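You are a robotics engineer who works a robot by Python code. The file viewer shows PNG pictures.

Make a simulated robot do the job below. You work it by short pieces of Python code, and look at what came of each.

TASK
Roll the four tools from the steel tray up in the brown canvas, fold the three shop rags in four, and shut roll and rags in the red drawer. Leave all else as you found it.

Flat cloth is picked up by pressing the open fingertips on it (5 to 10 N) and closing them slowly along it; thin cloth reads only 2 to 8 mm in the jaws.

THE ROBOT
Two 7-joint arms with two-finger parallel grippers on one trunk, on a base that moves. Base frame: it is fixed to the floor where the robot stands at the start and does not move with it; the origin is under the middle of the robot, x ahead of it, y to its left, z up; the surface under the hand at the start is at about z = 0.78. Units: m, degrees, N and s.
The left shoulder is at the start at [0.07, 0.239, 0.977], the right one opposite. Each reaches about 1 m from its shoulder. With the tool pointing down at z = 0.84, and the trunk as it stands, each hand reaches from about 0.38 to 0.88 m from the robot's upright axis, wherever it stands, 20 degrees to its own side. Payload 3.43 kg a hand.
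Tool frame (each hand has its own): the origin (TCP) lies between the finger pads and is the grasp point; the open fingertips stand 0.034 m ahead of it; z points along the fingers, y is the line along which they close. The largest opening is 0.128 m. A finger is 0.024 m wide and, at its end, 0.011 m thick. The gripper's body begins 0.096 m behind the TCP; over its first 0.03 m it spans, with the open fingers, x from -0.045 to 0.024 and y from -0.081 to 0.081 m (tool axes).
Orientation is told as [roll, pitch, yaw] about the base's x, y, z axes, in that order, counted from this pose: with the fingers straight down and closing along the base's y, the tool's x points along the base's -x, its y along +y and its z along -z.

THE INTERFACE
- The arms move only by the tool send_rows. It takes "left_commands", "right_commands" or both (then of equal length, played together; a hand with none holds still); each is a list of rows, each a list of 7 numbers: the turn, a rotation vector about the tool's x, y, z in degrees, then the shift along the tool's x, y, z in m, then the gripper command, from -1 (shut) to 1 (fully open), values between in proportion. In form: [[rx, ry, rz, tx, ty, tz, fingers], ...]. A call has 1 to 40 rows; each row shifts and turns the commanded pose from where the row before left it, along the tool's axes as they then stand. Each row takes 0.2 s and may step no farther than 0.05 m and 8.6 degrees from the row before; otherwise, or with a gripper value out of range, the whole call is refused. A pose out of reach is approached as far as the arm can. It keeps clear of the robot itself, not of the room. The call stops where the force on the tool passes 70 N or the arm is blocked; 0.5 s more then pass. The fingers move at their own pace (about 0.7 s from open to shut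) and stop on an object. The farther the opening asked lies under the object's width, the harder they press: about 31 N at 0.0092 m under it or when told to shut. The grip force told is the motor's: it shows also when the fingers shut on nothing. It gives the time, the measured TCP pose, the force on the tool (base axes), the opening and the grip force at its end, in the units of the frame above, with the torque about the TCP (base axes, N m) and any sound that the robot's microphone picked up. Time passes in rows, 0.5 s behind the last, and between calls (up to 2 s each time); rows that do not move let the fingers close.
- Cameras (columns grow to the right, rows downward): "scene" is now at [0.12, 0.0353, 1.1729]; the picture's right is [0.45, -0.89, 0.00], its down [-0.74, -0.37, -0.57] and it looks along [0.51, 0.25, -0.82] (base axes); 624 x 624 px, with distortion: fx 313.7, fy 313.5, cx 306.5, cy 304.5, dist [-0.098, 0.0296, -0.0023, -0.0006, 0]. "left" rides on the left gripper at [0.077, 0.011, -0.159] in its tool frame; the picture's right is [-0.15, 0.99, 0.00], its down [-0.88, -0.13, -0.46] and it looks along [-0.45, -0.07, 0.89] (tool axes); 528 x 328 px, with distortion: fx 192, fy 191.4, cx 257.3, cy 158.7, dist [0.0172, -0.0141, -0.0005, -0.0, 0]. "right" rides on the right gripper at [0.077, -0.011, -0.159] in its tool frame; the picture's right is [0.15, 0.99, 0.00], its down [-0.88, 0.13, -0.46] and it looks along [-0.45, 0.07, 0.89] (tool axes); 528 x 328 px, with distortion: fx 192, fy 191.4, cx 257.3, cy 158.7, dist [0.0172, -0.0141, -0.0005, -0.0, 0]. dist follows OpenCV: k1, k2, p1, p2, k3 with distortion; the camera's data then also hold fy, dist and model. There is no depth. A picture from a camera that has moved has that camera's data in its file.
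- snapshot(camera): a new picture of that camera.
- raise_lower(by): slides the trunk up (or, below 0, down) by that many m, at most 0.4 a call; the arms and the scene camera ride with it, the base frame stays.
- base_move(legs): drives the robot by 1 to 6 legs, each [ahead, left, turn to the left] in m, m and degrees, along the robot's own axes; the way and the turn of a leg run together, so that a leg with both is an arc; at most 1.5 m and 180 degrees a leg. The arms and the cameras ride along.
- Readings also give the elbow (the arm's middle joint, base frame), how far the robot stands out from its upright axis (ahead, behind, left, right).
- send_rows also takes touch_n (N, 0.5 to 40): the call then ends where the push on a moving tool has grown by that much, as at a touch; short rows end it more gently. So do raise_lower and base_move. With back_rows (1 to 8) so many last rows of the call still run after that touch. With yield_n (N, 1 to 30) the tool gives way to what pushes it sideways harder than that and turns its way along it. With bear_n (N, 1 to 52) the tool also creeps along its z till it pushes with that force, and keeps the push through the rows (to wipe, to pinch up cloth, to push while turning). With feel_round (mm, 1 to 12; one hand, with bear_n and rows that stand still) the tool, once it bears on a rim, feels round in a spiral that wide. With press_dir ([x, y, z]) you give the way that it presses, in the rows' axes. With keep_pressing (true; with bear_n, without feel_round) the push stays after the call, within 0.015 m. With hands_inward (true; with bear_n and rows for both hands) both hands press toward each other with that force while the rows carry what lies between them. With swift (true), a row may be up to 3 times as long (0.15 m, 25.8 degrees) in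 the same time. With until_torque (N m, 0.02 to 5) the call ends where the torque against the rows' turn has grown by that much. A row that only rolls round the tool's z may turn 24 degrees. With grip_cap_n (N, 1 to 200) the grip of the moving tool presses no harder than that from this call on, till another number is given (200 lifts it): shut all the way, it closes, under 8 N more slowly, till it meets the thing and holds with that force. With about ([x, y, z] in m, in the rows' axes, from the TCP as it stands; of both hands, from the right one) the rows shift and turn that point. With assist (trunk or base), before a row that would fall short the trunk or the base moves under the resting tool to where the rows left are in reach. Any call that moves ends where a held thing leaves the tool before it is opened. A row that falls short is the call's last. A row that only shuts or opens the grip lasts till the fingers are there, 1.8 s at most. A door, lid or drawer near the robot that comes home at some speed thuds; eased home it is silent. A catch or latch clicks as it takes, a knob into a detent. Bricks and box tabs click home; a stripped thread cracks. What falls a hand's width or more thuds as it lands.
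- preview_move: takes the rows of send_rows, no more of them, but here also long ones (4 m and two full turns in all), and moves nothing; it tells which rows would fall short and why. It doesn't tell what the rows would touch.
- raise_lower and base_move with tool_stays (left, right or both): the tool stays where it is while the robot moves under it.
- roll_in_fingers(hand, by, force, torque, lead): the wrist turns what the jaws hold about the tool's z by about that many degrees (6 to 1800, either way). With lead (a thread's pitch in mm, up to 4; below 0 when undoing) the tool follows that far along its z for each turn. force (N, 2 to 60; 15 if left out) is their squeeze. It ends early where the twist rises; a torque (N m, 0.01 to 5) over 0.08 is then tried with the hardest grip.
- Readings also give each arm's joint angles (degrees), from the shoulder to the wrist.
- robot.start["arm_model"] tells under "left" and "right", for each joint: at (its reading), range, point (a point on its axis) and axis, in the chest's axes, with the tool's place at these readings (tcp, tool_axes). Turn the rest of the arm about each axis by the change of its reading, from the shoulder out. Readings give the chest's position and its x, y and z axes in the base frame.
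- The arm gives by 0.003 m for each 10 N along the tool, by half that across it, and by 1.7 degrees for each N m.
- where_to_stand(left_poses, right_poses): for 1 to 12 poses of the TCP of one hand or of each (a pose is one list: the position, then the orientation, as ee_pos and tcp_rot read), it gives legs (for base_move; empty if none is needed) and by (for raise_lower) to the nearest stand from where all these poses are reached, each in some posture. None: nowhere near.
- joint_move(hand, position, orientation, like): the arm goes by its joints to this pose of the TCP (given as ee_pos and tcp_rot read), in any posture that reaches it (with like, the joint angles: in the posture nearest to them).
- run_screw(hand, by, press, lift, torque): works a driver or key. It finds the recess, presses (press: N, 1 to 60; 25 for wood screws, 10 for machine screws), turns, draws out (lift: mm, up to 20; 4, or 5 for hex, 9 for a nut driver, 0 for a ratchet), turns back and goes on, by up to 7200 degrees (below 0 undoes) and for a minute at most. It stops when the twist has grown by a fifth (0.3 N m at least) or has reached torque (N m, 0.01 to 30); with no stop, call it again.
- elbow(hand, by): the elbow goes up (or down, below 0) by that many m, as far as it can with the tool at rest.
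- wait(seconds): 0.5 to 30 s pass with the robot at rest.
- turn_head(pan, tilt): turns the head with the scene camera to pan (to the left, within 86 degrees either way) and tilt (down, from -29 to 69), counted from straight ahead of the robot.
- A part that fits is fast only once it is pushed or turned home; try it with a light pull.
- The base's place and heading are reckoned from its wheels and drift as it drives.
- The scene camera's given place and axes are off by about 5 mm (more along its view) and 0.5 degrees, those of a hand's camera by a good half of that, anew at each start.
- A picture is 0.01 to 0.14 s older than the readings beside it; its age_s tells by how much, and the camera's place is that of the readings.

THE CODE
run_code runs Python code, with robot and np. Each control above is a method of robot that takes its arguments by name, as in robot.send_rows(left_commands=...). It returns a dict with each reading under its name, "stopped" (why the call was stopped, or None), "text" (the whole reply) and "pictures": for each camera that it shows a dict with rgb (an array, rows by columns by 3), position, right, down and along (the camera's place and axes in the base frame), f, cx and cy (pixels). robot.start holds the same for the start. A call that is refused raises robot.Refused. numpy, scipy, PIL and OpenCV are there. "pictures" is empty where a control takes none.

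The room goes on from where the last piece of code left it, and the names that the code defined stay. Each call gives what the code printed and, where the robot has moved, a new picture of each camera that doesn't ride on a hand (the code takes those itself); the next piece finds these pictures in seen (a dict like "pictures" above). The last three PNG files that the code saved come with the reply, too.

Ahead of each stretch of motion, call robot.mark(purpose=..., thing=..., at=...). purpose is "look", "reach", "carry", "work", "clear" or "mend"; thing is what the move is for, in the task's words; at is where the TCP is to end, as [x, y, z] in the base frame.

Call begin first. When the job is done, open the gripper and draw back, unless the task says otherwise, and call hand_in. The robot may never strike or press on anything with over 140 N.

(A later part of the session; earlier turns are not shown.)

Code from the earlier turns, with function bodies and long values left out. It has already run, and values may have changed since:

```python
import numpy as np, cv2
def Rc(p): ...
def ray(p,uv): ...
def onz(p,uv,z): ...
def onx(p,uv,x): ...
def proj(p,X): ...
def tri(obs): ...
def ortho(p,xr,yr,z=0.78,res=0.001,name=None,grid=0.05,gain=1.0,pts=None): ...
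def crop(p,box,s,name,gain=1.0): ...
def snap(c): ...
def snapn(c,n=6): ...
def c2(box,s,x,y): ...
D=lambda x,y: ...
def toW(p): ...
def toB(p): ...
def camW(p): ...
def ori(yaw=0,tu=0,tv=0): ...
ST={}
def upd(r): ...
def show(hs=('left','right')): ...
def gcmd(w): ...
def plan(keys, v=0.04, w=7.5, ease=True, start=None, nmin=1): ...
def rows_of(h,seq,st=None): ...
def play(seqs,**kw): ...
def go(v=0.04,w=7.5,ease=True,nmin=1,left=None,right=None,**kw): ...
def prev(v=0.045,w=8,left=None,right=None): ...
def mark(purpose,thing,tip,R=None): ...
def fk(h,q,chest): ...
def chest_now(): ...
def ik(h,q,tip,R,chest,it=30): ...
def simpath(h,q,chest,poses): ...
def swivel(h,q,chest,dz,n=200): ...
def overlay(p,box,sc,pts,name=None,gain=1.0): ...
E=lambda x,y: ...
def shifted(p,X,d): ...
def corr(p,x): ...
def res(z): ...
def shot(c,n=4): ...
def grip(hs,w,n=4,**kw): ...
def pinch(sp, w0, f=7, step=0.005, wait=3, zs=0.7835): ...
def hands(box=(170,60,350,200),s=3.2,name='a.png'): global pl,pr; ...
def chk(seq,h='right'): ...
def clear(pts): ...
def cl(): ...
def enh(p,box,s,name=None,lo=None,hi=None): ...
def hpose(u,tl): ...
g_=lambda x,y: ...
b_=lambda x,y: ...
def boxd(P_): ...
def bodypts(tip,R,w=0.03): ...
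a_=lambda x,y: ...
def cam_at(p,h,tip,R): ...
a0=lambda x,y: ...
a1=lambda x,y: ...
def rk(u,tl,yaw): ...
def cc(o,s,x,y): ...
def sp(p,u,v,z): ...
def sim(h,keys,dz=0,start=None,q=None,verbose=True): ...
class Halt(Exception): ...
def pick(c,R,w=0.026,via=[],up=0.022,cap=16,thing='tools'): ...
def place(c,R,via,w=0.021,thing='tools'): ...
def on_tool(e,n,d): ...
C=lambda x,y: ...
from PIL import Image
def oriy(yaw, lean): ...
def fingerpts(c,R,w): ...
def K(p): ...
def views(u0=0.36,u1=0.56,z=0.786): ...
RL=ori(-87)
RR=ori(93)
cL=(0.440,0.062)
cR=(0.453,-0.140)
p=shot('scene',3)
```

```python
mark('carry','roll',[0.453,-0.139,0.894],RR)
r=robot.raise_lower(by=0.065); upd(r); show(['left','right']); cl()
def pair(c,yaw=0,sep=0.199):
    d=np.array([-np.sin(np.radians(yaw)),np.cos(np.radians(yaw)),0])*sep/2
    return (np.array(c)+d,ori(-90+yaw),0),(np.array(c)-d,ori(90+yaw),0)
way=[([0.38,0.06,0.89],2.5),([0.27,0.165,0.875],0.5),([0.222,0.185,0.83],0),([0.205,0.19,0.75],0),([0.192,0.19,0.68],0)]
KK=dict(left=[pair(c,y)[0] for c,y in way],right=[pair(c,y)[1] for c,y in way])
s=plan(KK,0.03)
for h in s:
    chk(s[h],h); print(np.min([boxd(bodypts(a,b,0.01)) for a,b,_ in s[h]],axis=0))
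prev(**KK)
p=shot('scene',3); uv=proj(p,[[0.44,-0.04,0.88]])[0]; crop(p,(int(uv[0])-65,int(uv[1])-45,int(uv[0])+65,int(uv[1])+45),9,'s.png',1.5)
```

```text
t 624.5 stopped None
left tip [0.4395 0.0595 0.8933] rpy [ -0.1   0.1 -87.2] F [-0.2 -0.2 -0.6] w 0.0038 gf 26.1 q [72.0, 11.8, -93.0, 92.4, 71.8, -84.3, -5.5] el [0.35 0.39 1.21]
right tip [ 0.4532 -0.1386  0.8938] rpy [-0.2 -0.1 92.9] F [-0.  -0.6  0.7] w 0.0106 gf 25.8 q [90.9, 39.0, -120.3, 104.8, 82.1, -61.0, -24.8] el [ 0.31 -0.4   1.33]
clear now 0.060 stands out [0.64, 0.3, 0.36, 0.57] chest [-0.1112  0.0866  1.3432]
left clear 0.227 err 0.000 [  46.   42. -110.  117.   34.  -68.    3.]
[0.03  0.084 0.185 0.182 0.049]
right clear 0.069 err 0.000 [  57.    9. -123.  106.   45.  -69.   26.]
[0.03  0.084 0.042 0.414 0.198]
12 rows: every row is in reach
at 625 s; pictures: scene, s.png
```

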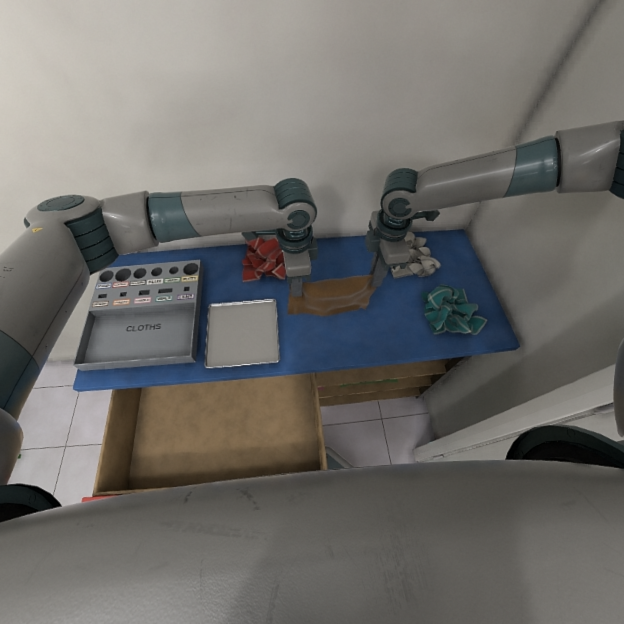

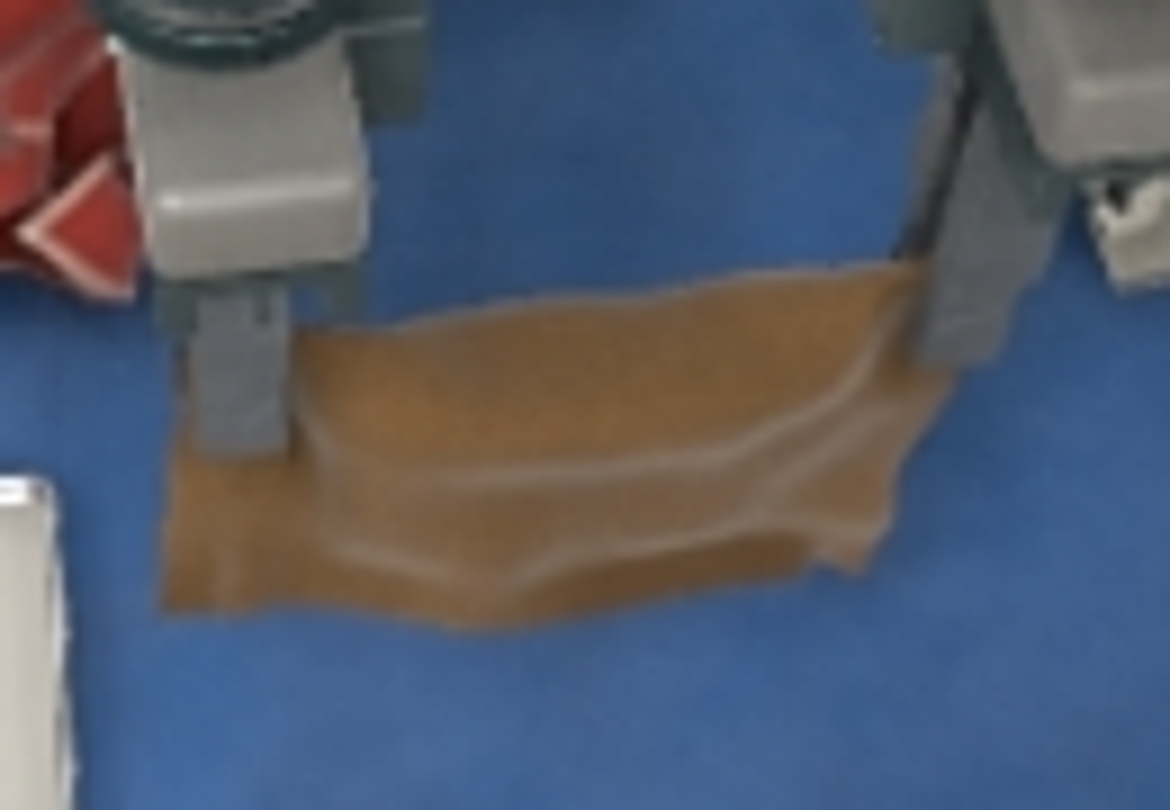

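```python
def pair(c,yaw=0,tu=0,sep=0.199,w=0):
    d=np.array([-np.sin(np.radians(yaw)),np.cos(np.radians(yaw)),0])*sep/2
    return (np.array(c)+d,ori(-90+yaw,tu),w),(np.array(c)-d,ori(90+yaw,tu),w)
def pk(way,**k): return dict(left=[pair(*a,**k)[0] for a in way],right=[pair(*a,**k)[1] for a in way])
way=[([0.38,0.06,0.89],2.5,0),([0.28,0.165,0.875],0.5,0),([0.232,0.185,0.825],0,2),([0.228,0.19,0.75],0,10),([0.255,0.19,0.695],0,22),([0.287,0.19,0.672],0,29),([0.262,0.19,0.635],0,28),([0.232,0.19,0.607],0,25)]
KK=pk(way)
s=plan(KK,0.02)
for h in s:
    chk(s[h],h)
for a,b,_ in s['right']: print(a.round(3),boxd(bodypts(a,b,0.012))[:3])
prev(**KK)
```

```text
left clear 0.225 err 0.000 [  34.   38. -112.  105.   -6.  -67.   19.]
right clear 0.067 err 0.000 [  41.    9. -123.   94.    9.  -79.   31.]
[ 0.448 -0.129  0.894] [0.149, 0.425, 0.23]
[ 0.437 -0.112  0.893] [0.148, 0.414, 0.219]
[ 0.426 -0.096  0.893] [0.148, 0.403, 0.21]
[ 0.415 -0.08   0.892] [0.147, 0.39, 0.202]
[ 0.403 -0.064  0.891] [0.146, 0.376, 0.195]
[ 0.391 -0.048  0.891] [0.146, 0.363, 0.189]
[ 0.379 -0.033  0.89 ] [0.145, 0.35, 0.184]
[ 0.366 -0.017  0.889] [0.144, 0.338, 0.18]
[ 0.354 -0.002  0.887] [0.142, 0.326, 0.178]
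[0.341 0.013 0.886] [0.141, 0.314, 0.176]
[0.327 0.027 0.884] [0.139, 0.302, 0.174]
[0.313 0.041 0.882] [0.137, 0.289, 0.172]
[0.298 0.054 0.879] [0.134, 0.276, 0.169]
[0.282 0.065 0.875] [0.13, 0.26, 0.166]
[0.266 0.072 0.868] [0.123, 0.243, 0.159]
[0.251 0.078 0.856] [0.111, 0.224, 0.149]
[0.239 0.082 0.842] [0.098, 0.205, 0.135]
[0.232 0.086 0.824] [0.083, 0.188, 0.119]
[0.23  0.088 0.805] [0.066, 0.176, 0.101]
[0.229 0.089 0.785] [0.05, 0.165, 0.083]
[0.228 0.09  0.766] [0.037, 0.152, 0.067]
[0.228 0.09  0.746] [0.031, 0.129, 0.052]
[0.234 0.09  0.727] [0.028, 0.109, 0.044]
[0.244 0.09  0.71 ] [0.02, 0.095, 0.043]
[0.256 0.09  0.694] [0.017, 0.089, 0.042]
[0.275 0.09  0.683] [0.008, 0.09, 0.035]
[0.287 0.09  0.669] [0.007, 0.087, 0.031]
[0.277 0.09  0.652] [0.018, 0.072, 0.031]
[0.263 0.09  0.637] [0.01, 0.057, 0.03]
[0.249 0.09  0.622] [0.015, 0.045, 0.017]
[0.238 0.09  0.612] [0.024, 0.036, 0.009]
[0.232 0.09  0.607] [0.028, 0.032, 0.006]
14 rows: every row is in reach
at 626 s; pictures: scene
```

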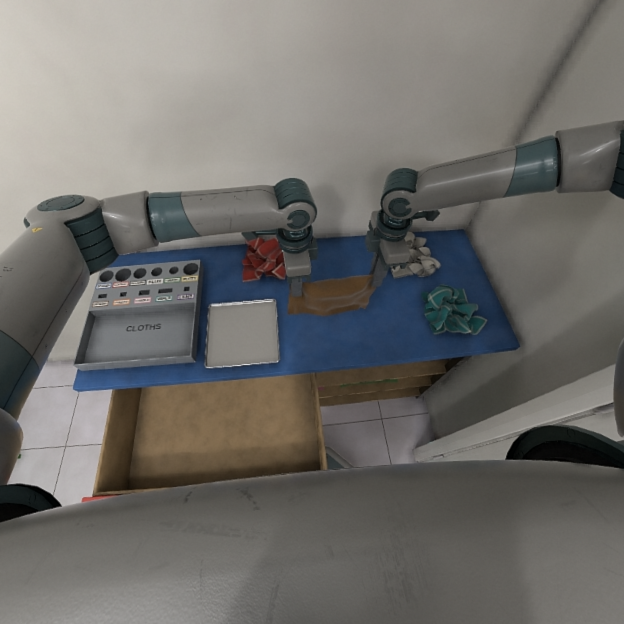

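```python
VC=0.235
way=[([0.375,0.07,0.89],2.5,0),([0.28,0.19,0.875],0.5,0),([0.232,0.228,0.825],0,2),([0.226,VC,0.75],0,11),([0.250,VC,0.70],0,23),([0.276,VC,0.675],0,29)]
KK=pk(way+[([0.252,VC,0.635],0,28),([0.224,VC,0.607],0,24)])
s=plan(KK,0.02)
for h in s:
    chk(s[h],h); print(np.min([boxd(bodypts(a,b,0.012)) for a,b,_ in s[h]],axis=0))
prev(**KK)
mark('carry','roll',[0.226,VC-0.1,0.75],ori(90,11))
go(v=0.028,w=5,**pk(way[:4])); show(['left','right']); print(ST['r']['text'][-300:])
p=shot('scene',3); uv=proj(p,[[0.226,VC,0.74]])[0]; crop(p,(int(uv[0])-90,int(uv[1])-60,int(uv[0])+90,int(uv[1])+60),6,'s.png',1.5)
hands((150,50,380,210),4)
```

```text
left clear 0.225 err 0.000 [  32.   44. -110.  106.   -7.  -62.   17.]
[0.015 0.027 0.184 0.1   0.039]
right clear 0.067 err 0.000 [  41.    3. -123.   90.   13.  -79.   32.]
[0.015 0.027 0.008 0.358 0.152]
15 rows: every row is in reach
t 630.4 stopped None
left tip [0.2255 0.3329 0.7489] rpy [ 10.9  -0.4 -89.6] F [-0.1 -0.3 -0.4] w 0.0038 gf 25.7 q [47.8, 51.8, -107.5, 129.5, 23.4, -73.1, 4.6] el [0.16 0.65 1.14]
right tip [0.2256 0.1339 0.749 ] rpy [-10.9   0.3  90.2] F [-0.3 -0.1  0.4] w 0.0103 gf 25.8 q [66.7, 0.2, -126.9, 112.6, 42.9, -76.1, 40.4] el [ 0.34 -0.12  1.16]
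  > left joints allow a turn about the tool's z of: [200.0, -270.0]
  > right joints allow a turn about the tool's z of: [220.0, -230.0]
0.0, -230.0]
trunk travel left (down, up): [-0.823, 0.117]
robot x, y, heading: [-0.101, 0.1029, -8.3]
stands out: [0.54, 0.3, 0.64, 0.31]
chest position: [-0.0987, 0.1056, 1.3422]
chest axes: [[0.9899, -0.1418, -0.0033], [0.1418, 0.9899, -0.0014], [0.0034, 0.0009, 1.0]]
head pan, tilt: [-5.9, 58.1]
at 630 s; pictures: scene, s.png, a.png
```

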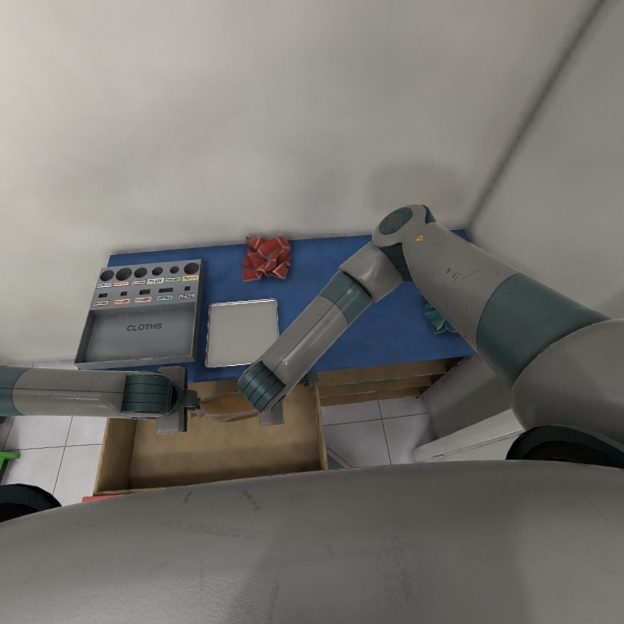

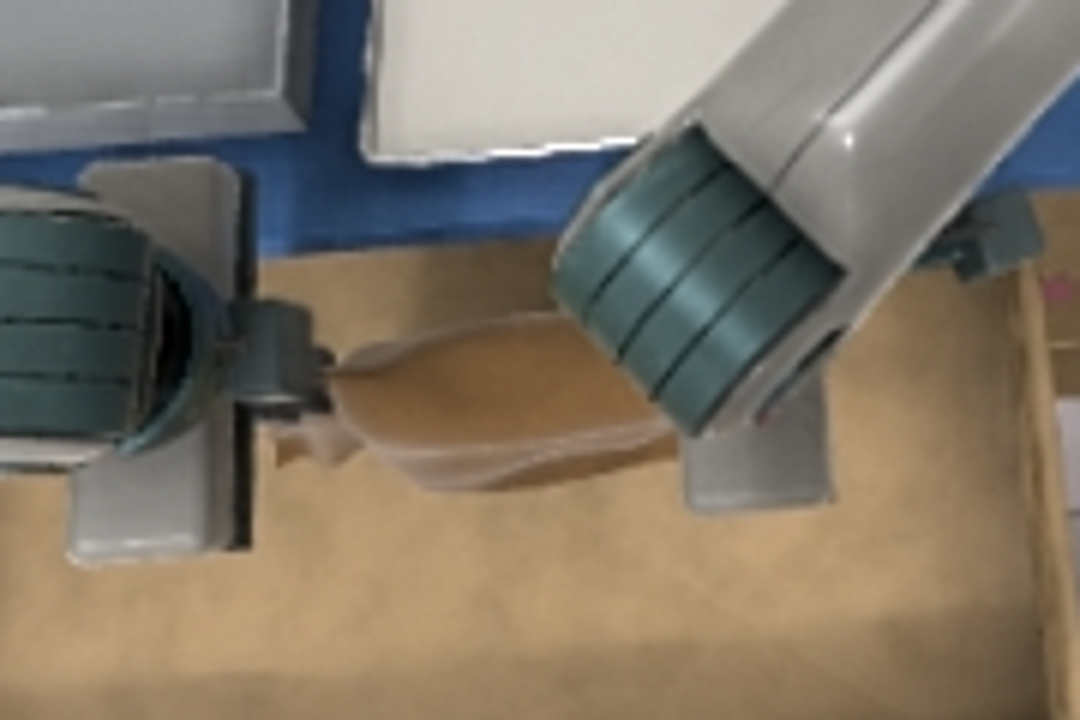

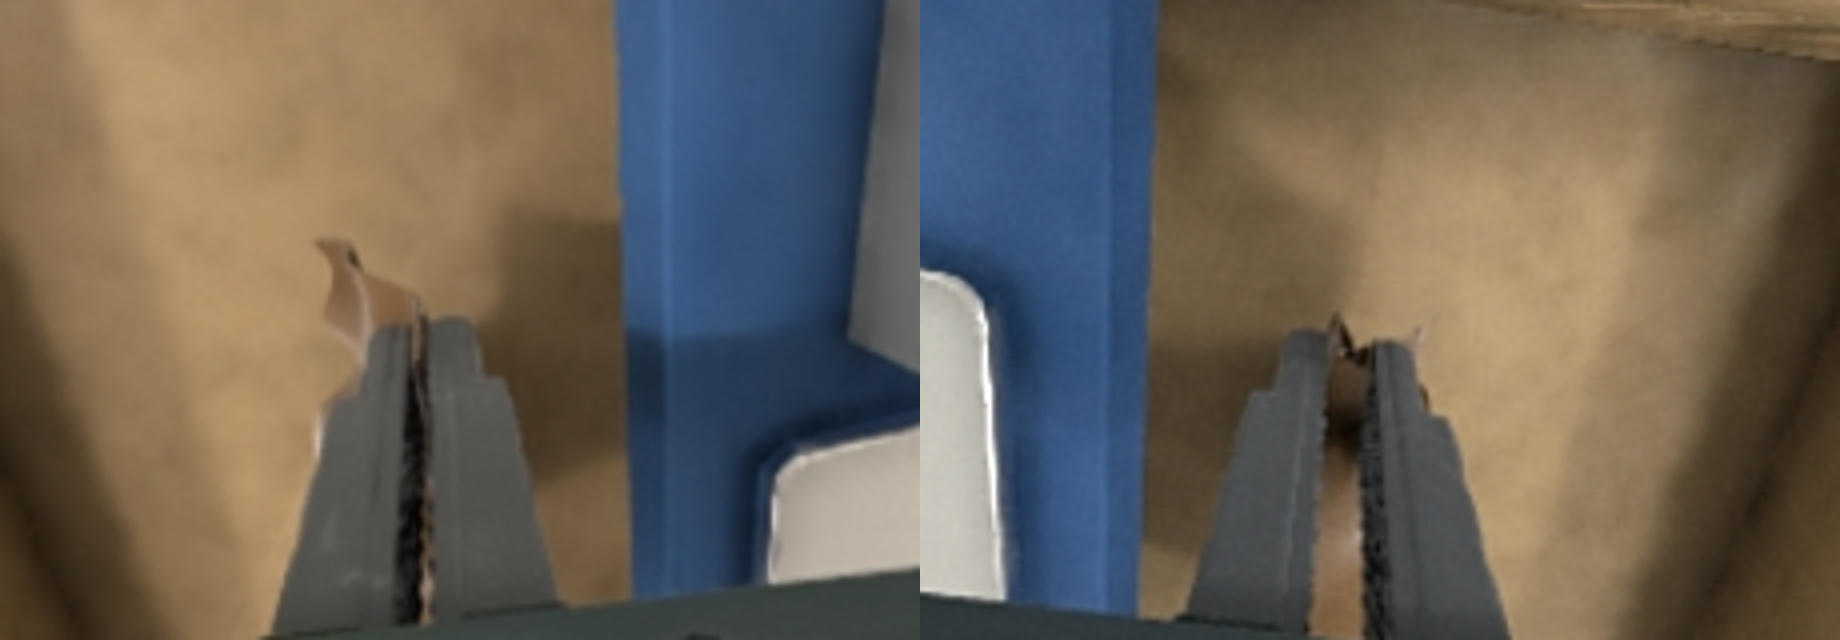

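```python
VC=0.258
way=[([0.249,VC-0.008,0.70],0,23),([0.275,VC,0.672],0,29),([0.268,VC,0.654],0,29)]
KK=pk(way+[([0.250,VC,0.632],0,28),([0.222,VC,0.607],0,24)])
s=plan(KK,0.02)
for h in s:
    chk(s[h],h); print(np.min([boxd(bodypts(a,b,0.012)) for a,b,_ in s[h]],axis=0))
prev(**KK)
mark('carry','roll',[0.268,VC-0.1,0.654],ori(90,29))
go(v=0.016,w=4,**pk(way)); show(['left','right'])
p=shot('scene',3); uv=proj(p,[[0.26,VC,0.64]])[0]; crop(p,(int(uv[0])-80,int(uv[1])-50,int(uv[0])+80,int(uv[1])+50),7,'s.png',1.5)
hands((150,50,380,210),4)
```

```text
left clear 0.494 err 0.000 [  32.   47. -109.  106.   -7.  -60.   17.]
[0.015 0.025 0.272 0.077 0.041]
right clear 0.214 err 0.000 [  41.    0. -123.   88.   14.  -79.   32.]
[0.015 0.025 0.015 0.335 0.131]
5 rows: every row is in reach
t 633.0 stopped None
left tip [0.2689 0.3576 0.654 ] rpy [ 29.4   0.  -90.1] F [-0.1 -0.7 -0.5] w 0.0038 gf 26.0 q [34.7, 49.0, -107.4, 111.9, -9.0, -63.4, 15.0] el [0.11 0.63 1.09]
right tip [0.2679 0.1578 0.654 ] rpy [-29.1  -0.1  89.9] F [0.5 0.7 0. ] w 0.0042 gf 31.3 q [49.7, -1.7, -127.7, 93.6, 17.3, -82.4, 37.9] el [ 0.27 -0.11  1.05]
  > left joints allow a turn about the tool's z of: [210.0, -280.0]
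  > right joints allow a turn about the tool's z of: [210.0, -230.0]
at 634 s; pictures: scene, s.png, a.png
```

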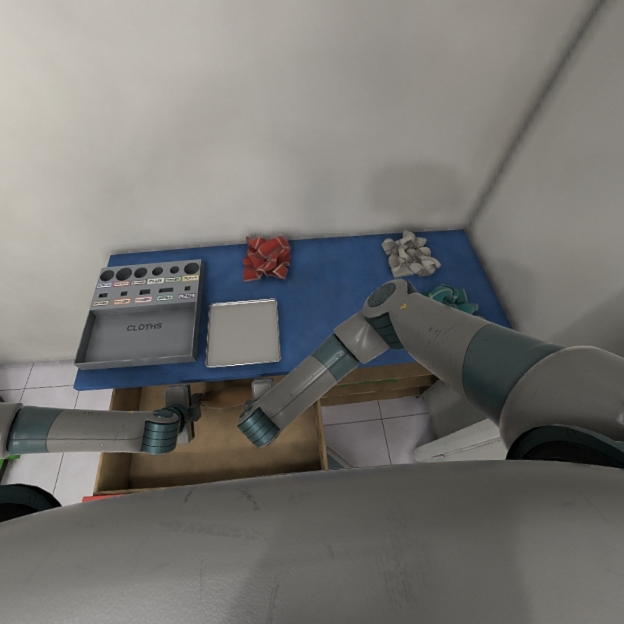

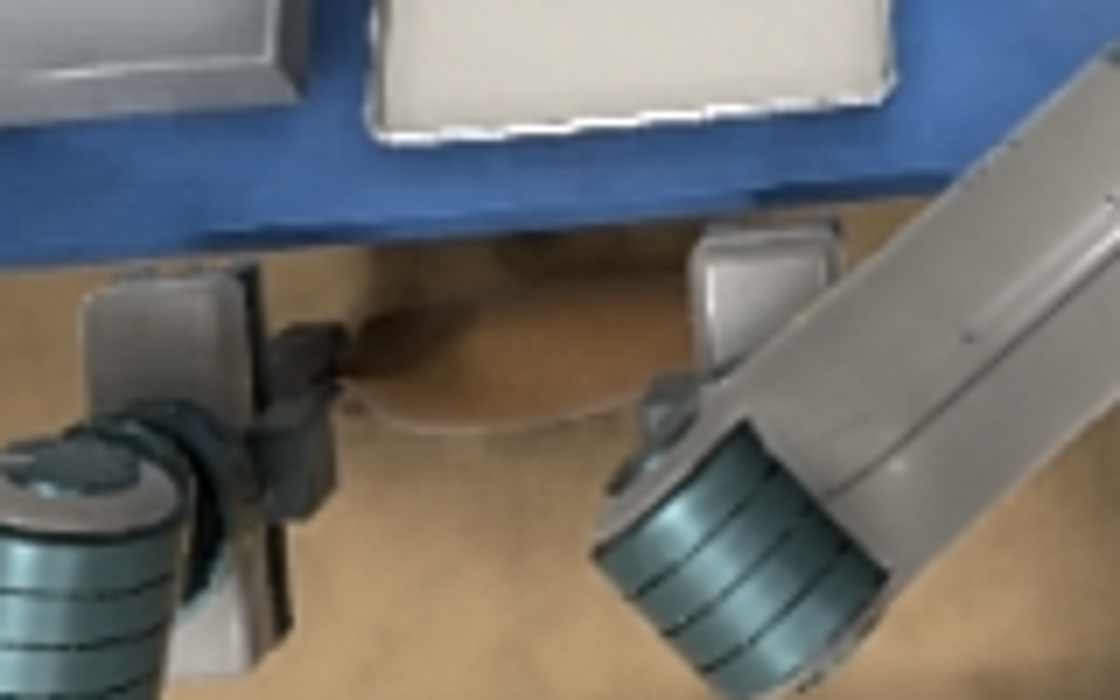

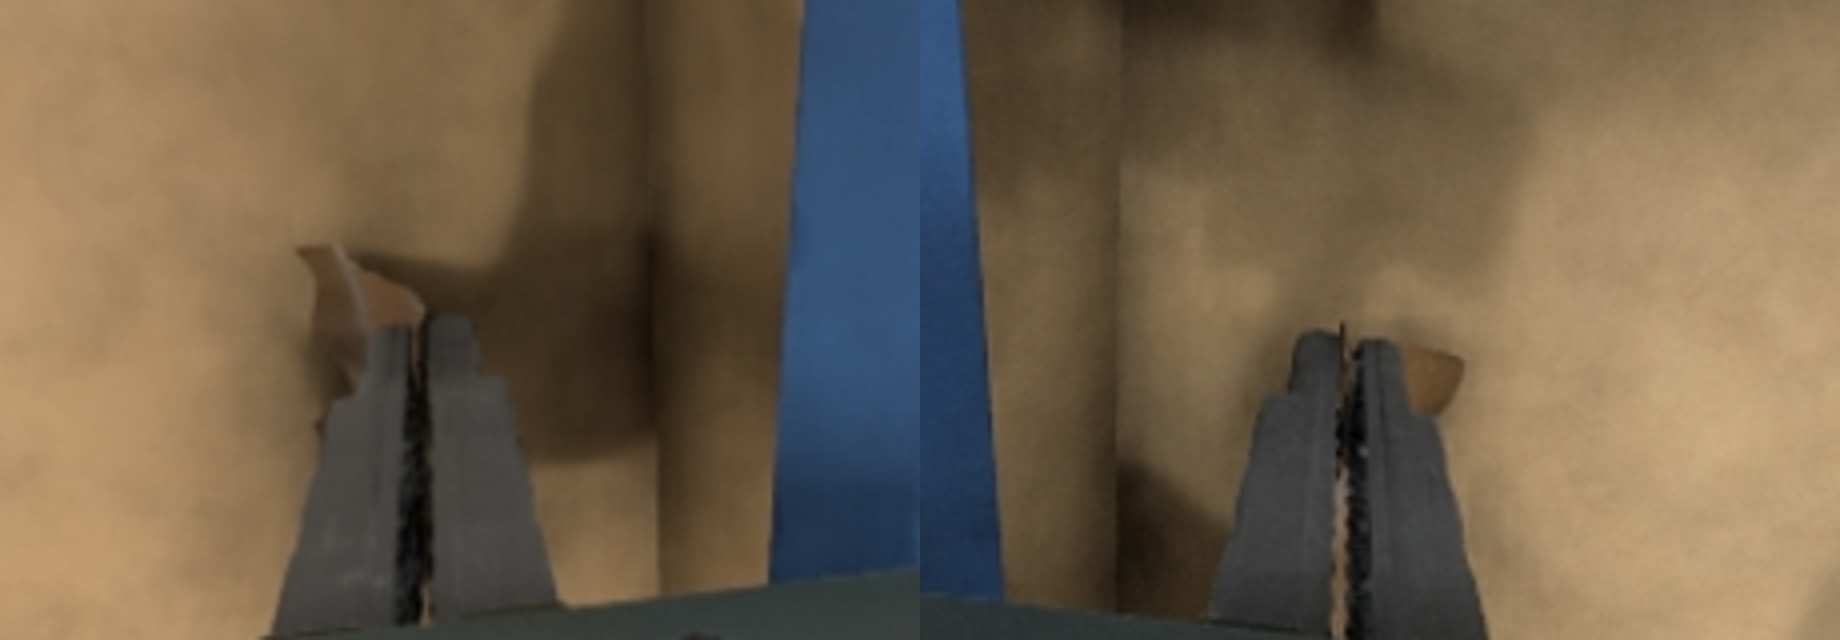

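```python
way=[([0.248,VC,0.647],0,27),([0.228,VC,0.631],0,24),([0.215,VC,0.617],0,21)]
KK=pk(way+[([0.211,VC,0.604],0,20)])
s=plan(KK,0.01)
for h in s: print(np.min([boxd(bodypts(a,b,0.012)) for a,b,_ in s[h]],axis=0))
mark('carry','roll',[0.211,VC-0.1,0.604],ori(90,20))
go(v=0.01,w=3,**pk(way)); show(['left','right'])
p=shot('scene',3); uv=proj(p,[[0.24,VC,0.62]])[0]; crop(p,(int(uv[0])-80,int(uv[1])-50,int(uv[0])+80,int(uv[1])+50),7,'s.png',1.5)
hands((150,50,380,210),4)
```

```text
[0.026 0.024 0.272 0.077 0.05 ]
[0.026 0.024 0.017 0.336 0.135]
t 635.9 stopped None
left tip [0.2147 0.3578 0.618 ] rpy [ 20.7   0.  -90. ] F [ 0.7 -0.2  0.7] w 0.0038 gf 25.2 q [33.7, 47.7, -109.9, 109.7, -2.4, -60.7, 14.0] el [0.11 0.62 1.08]
right tip [0.2152 0.1586 0.617 ] rpy [-21.1   0.1  89.9] F [1.2 0.5 0.9] w 0.0042 gf 30.9 q [43.9, -0.5, -124.6, 90.8, 19.2, -78.6, 33.2] el [ 0.24 -0.12  1.02]
  > left joints allow a turn about the tool's z of: [210.0, -270.0]
  > right joints allow a turn about the tool's z of: [210.0, -220.0]
at 636 s; pictures: scene, s.png, a.png
```

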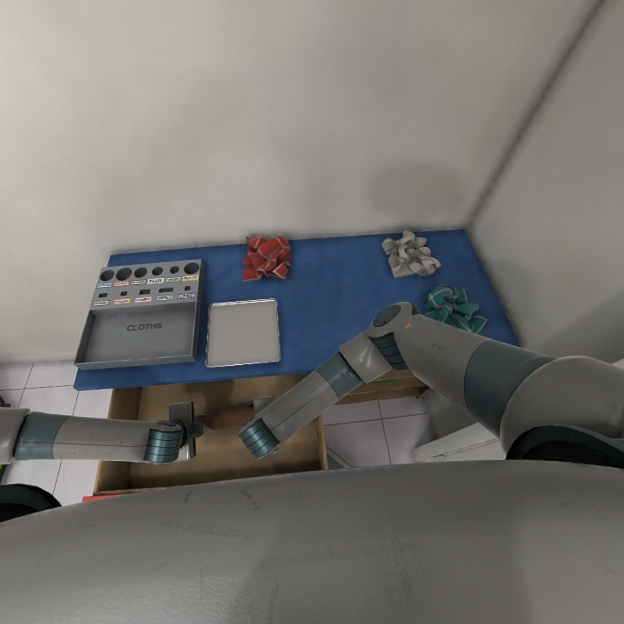

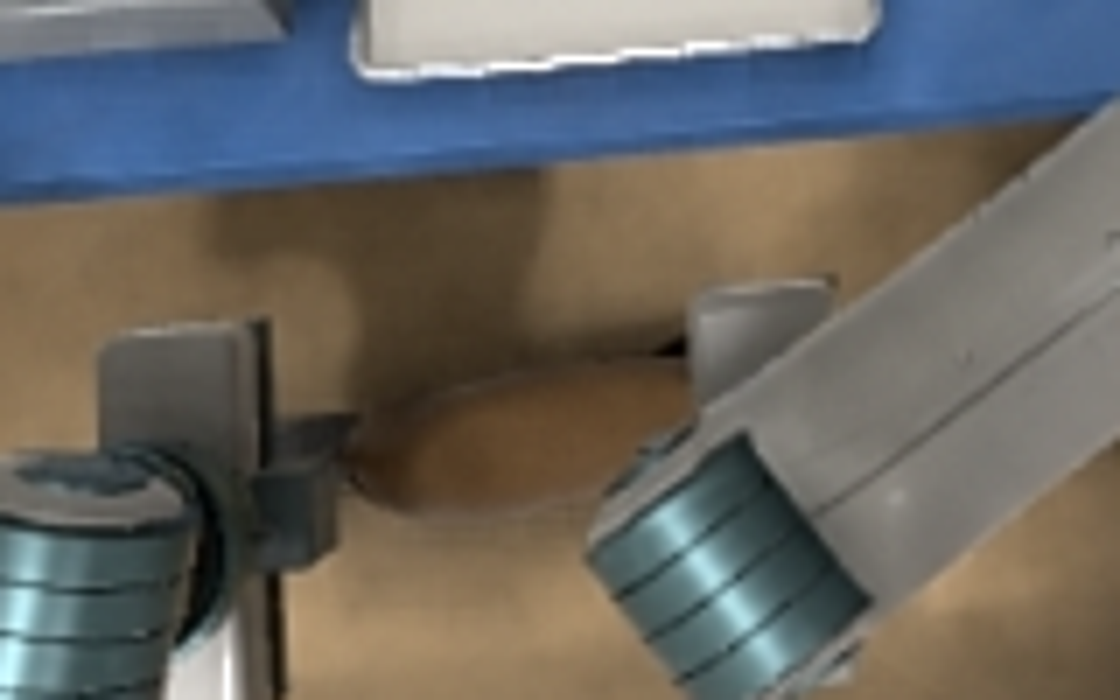

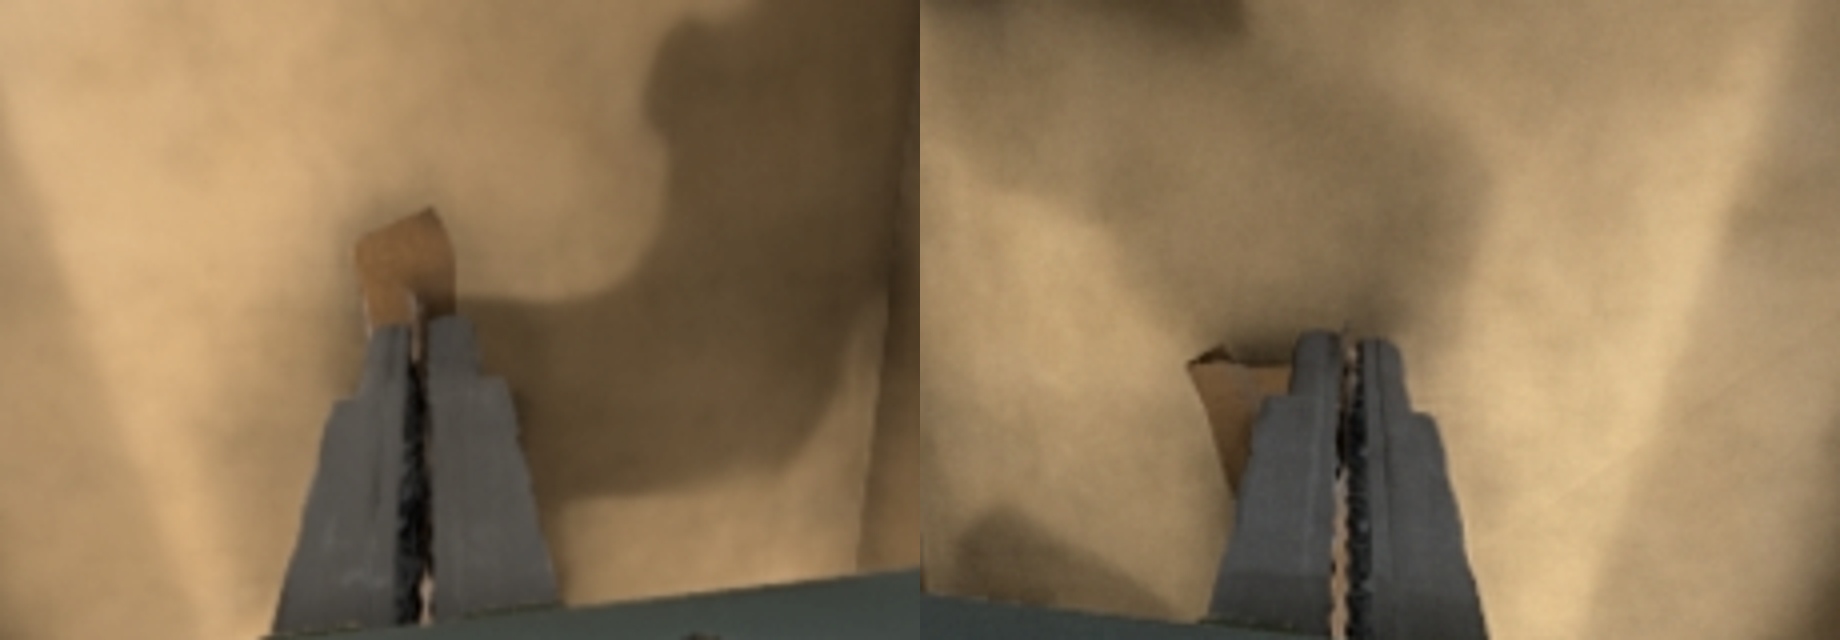

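```python
go(v=0.006,**pk([([0.213,VC,0.611],0,20)]))
mark('clear','roll',[0.19,VC-0.11,0.70],ori(90,10))
go(v=0.01,nmin=3,**pk([([0.213,VC,0.614],0,20)],w=0.028))
KK=dict(left=[([0.203,VC+0.104,0.645],ori(-90,18),0.034),([0.19,VC+0.115,0.70],ori(-90,10),0.04)],right=[([0.203,VC-0.104,0.645],ori(90,18),0.034),([0.19,VC-0.115,0.70],ori(90,10),0.04)])
s=plan(KK,0.01)
for h in s: print(np.min([boxd(bodypts(a,b,0.04)) for a,b,_ in s[h]],axis=0))
go(v=0.02,**KK); show(['left','right'])
p=shot('scene',3); uv=proj(p,[[0.22,VC,0.62]])[0]; crop(p,(int(uv[0])-80,int(uv[1])-50,int(uv[0])+80,int(uv[1])+50),7,'s.png',1.5)
hands((150,50,380,210),4)
```

```text
[0.035 0.027 0.275 0.08  0.077]
[0.034 0.028 0.029 0.338 0.148]
t 639.7 stopped None
left tip [0.1898 0.3723 0.7003] rpy [  9.8   0.2 -89.9] F [-0.1 -0.6 -0.1] w 0.0376 gf 0.0 q [43.4, 54.9, -111.3, 124.4, 17.0, -65.5, 4.8] el [0.13 0.66 1.14]
right tip [0.1903 0.1427 0.7007] rpy [-9.9 -0.4 89.9] F [ 0.1  0.1 -0.1] w 0.0395 gf 0.2 q [50.9, 4.8, -118.1, 107.6, 33.2, -82.9, 30.2] el [ 0.28 -0.16  1.06]
  > left joints allow a turn about the tool's z of: [200.0, -270.0]
  > right joints allow a turn about the tool's z of: [220.0, -230.0]
at 640 s; pictures: scene, s.png, a.png
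```

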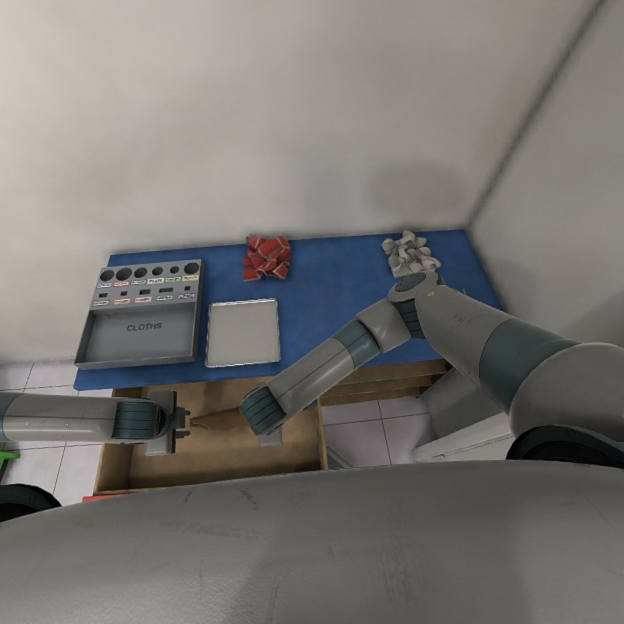

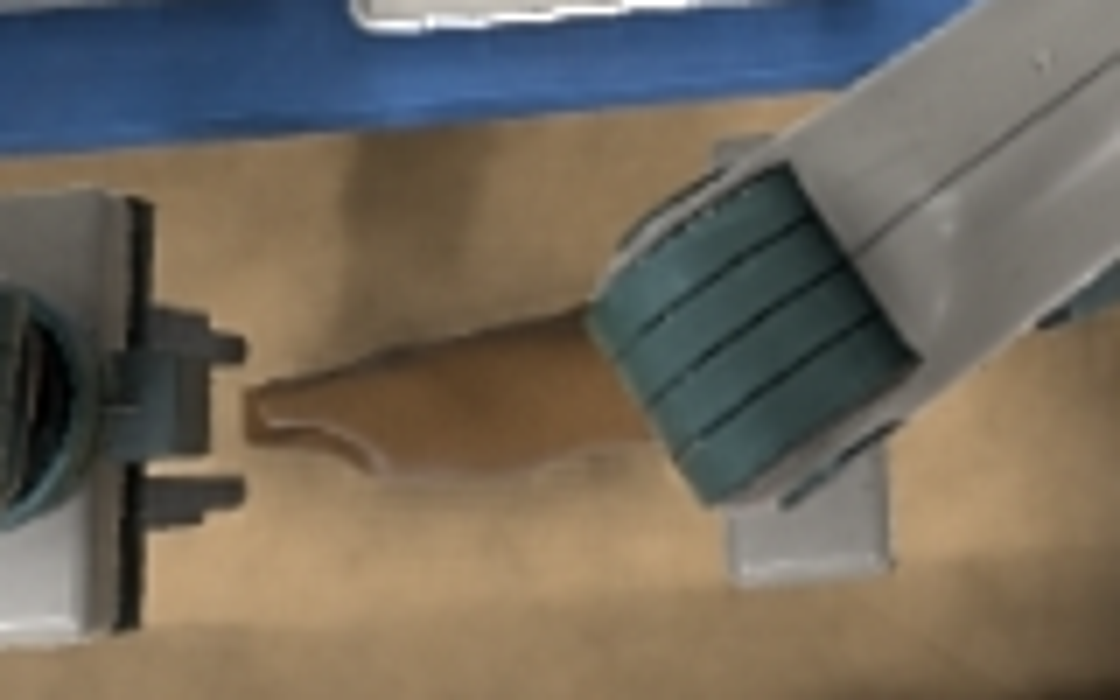

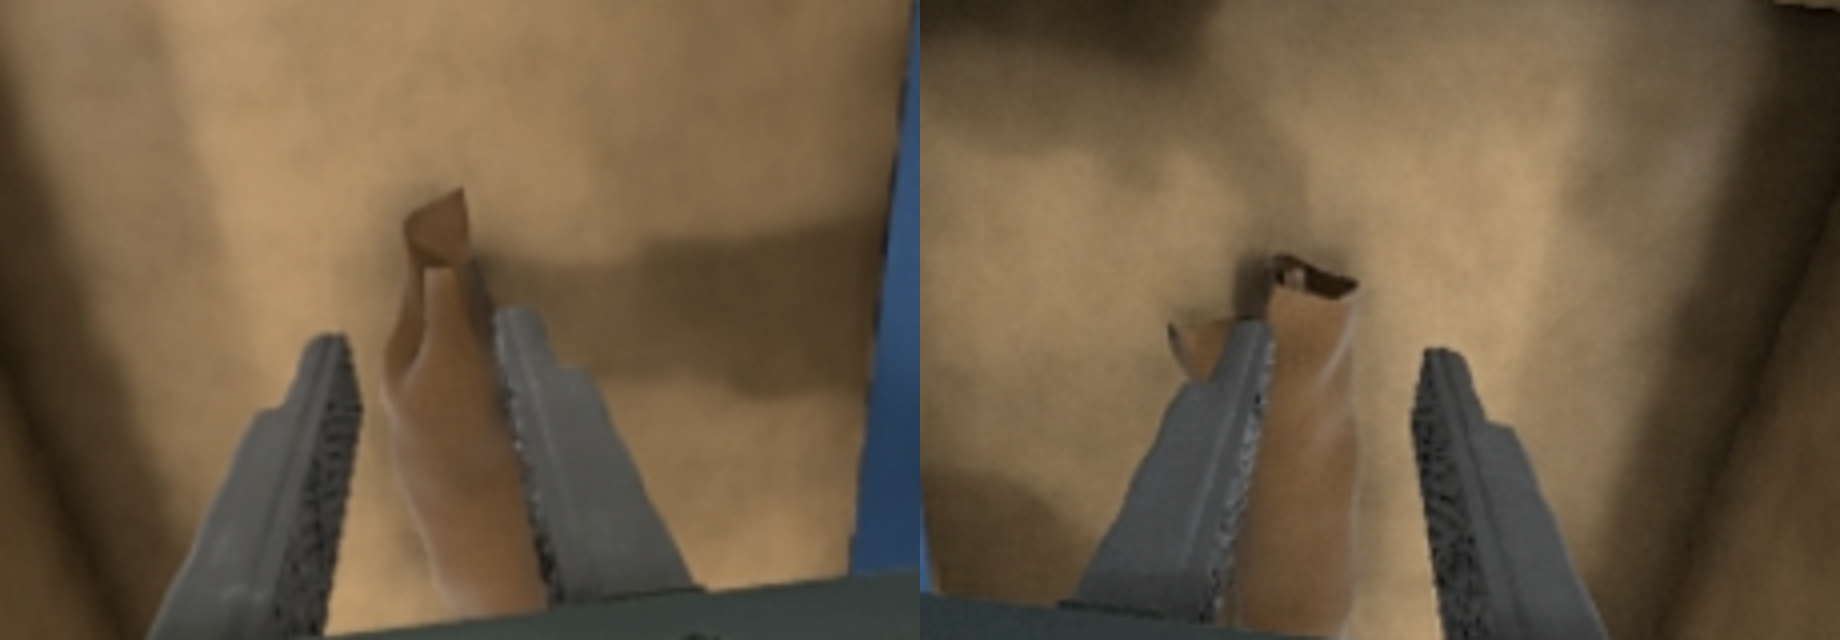

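```python
KK=dict(left=[([0.215,0.37,0.79],ori(-86,2),0.045),([0.29,0.33,0.88],ori(-75),0.05),([0.43,0.27,0.925],ori(-55),0.05),([0.545,0.225,0.93],ori(-45),0.05)],
 right=[([0.215,0.135,0.79],ori(90,2),0.045),([0.29,0.10,0.88],ori(86),0.05),([0.41,0.05,0.925],ori(78),0.05),([0.50,0.02,0.93],ori(70),0.05)])
s=plan(KK,0.045)
for h in s: chk(s[h],h); print(np.min([boxd(bodypts(a,b,0.05)) for a,b,_ in s[h]],axis=0))
prev(**KK)
mark('reach','red shop rag',[0.545,0.225,0.87],ori(-45))
go(v=0.045,**KK); show(['left','right'])
assert not ST['r']['stopped']
r=robot.raise_lower(by=-0.062); upd(r); show(['left','right']); cl()
p=shot('scene',4); pl=shot('left',3); pr=shot('right',3)
uv=proj(p,[[0.22,VC,0.62]])[0]; crop(p,(int(uv[0])-80,int(uv[1])-40,int(uv[0])+80,int(uv[1])+40),7,'s.png',1.5)
Image.fromarray(np.hstack([overlay(pl,(100,20,430,260),2.8,None,gain=1.3),overlay(pr,(100,20,430,260),2.8,None,gain=1.3)])).save('a.png')
```

```text
left clear 0.115 err 0.000 [ 76.  26. -89.  83.  78. -83.  12.]
[0.037 0.097 0.275 0.16  0.058]
right clear 0.144 err 0.000 [ 77.  22. -93.  90.  78. -83.  -1.]
[0.037 0.097 0.094 0.371 0.161]
12 rows: every row is in reach
t 643.1 stopped None
left tip [0.5448 0.2235 0.9306] rpy [  0.   -0.1 -45.5] F [-0.2 -0.7  0.1] w 0.0509 gf 0.0 q [76.3, 26.4, -89.5, 84.6, 78.0, -83.1, 13.0] el [0.34 0.49 1.25]
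right tip [0.5004 0.0193 0.9289] rpy [ 0.1  0.1 69.8] F [-0.6  0.6  0.8] w 0.0483 gf 0.1 q [77.1, 22.6, -92.6, 91.4, 77.7, -82.8, 0.4] el [ 0.35 -0.28  1.25]
  > left joints allow a turn about the tool's z of: [180.0, -160.0]
  > right joints allow a turn about the tool's z of: [190.0, -170.0]
t 644.5 stopped None
left tip [0.5442 0.2239 0.8685] rpy [  0.   -0.1 -45.5] F [-0.3 -0.6  0.5] w 0.0509 gf 0.1 q [76.7, 26.5, -90.0, 84.7, 78.4, -82.7, 13.1] el [0.34 0.49 1.19]
right tip [0.5004 0.0193 0.8679] rpy [ 0.1  0.1 69.8] F [0.3 0.3 0.6] w 0.0483 gf 0.0 q [77.6, 22.6, -93.0, 91.4, 78.0, -82.6, 0.4] el [ 0.35 -0.28  1.19]
clear now 0.145 stands out [0.73, 0.3, 0.47, 0.44] chest [-0.1116  0.0882  1.2805]
at 645 s; pictures: scene, s.png, a.png
```

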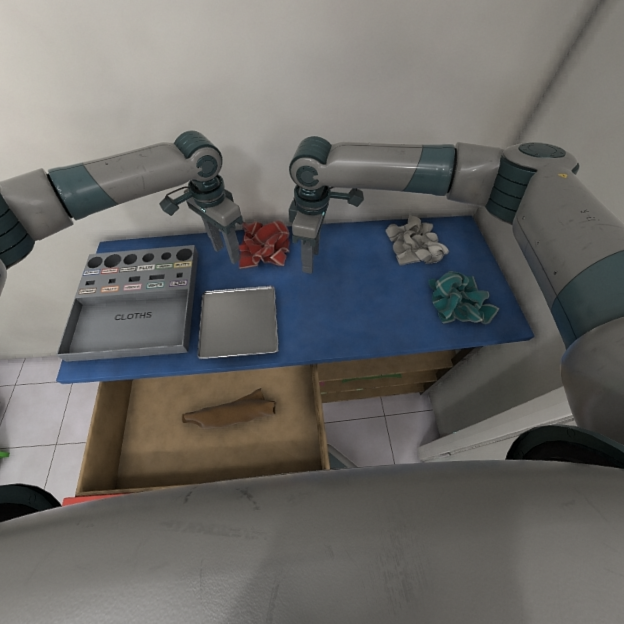

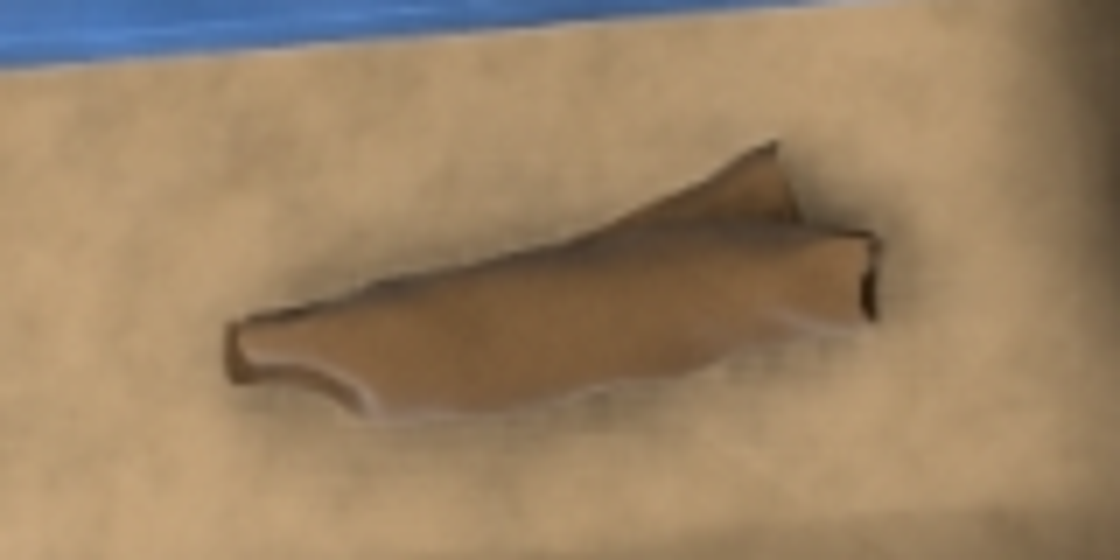

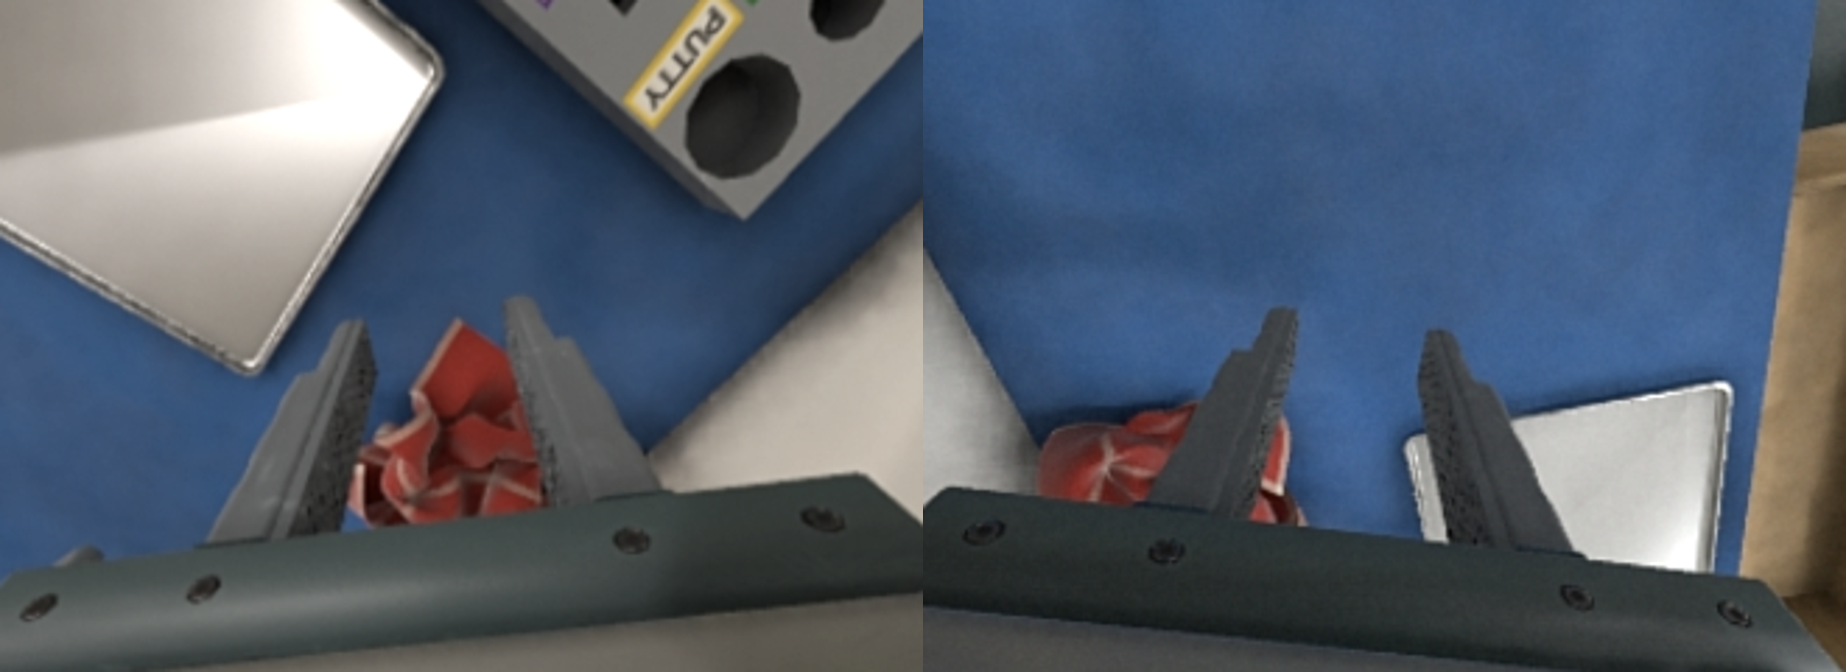

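```python
p=shot('scene',8)
crop(p,(228,212,300,278),14,'s.png',1.5)
crop(p,(378,206,510,332),8,'b.png',1.4)
crop(pl,(205,115,305,215),9,'a.png',1.4)
```

```text
at 645 s; pictures: s.png, b.png, a.png
```

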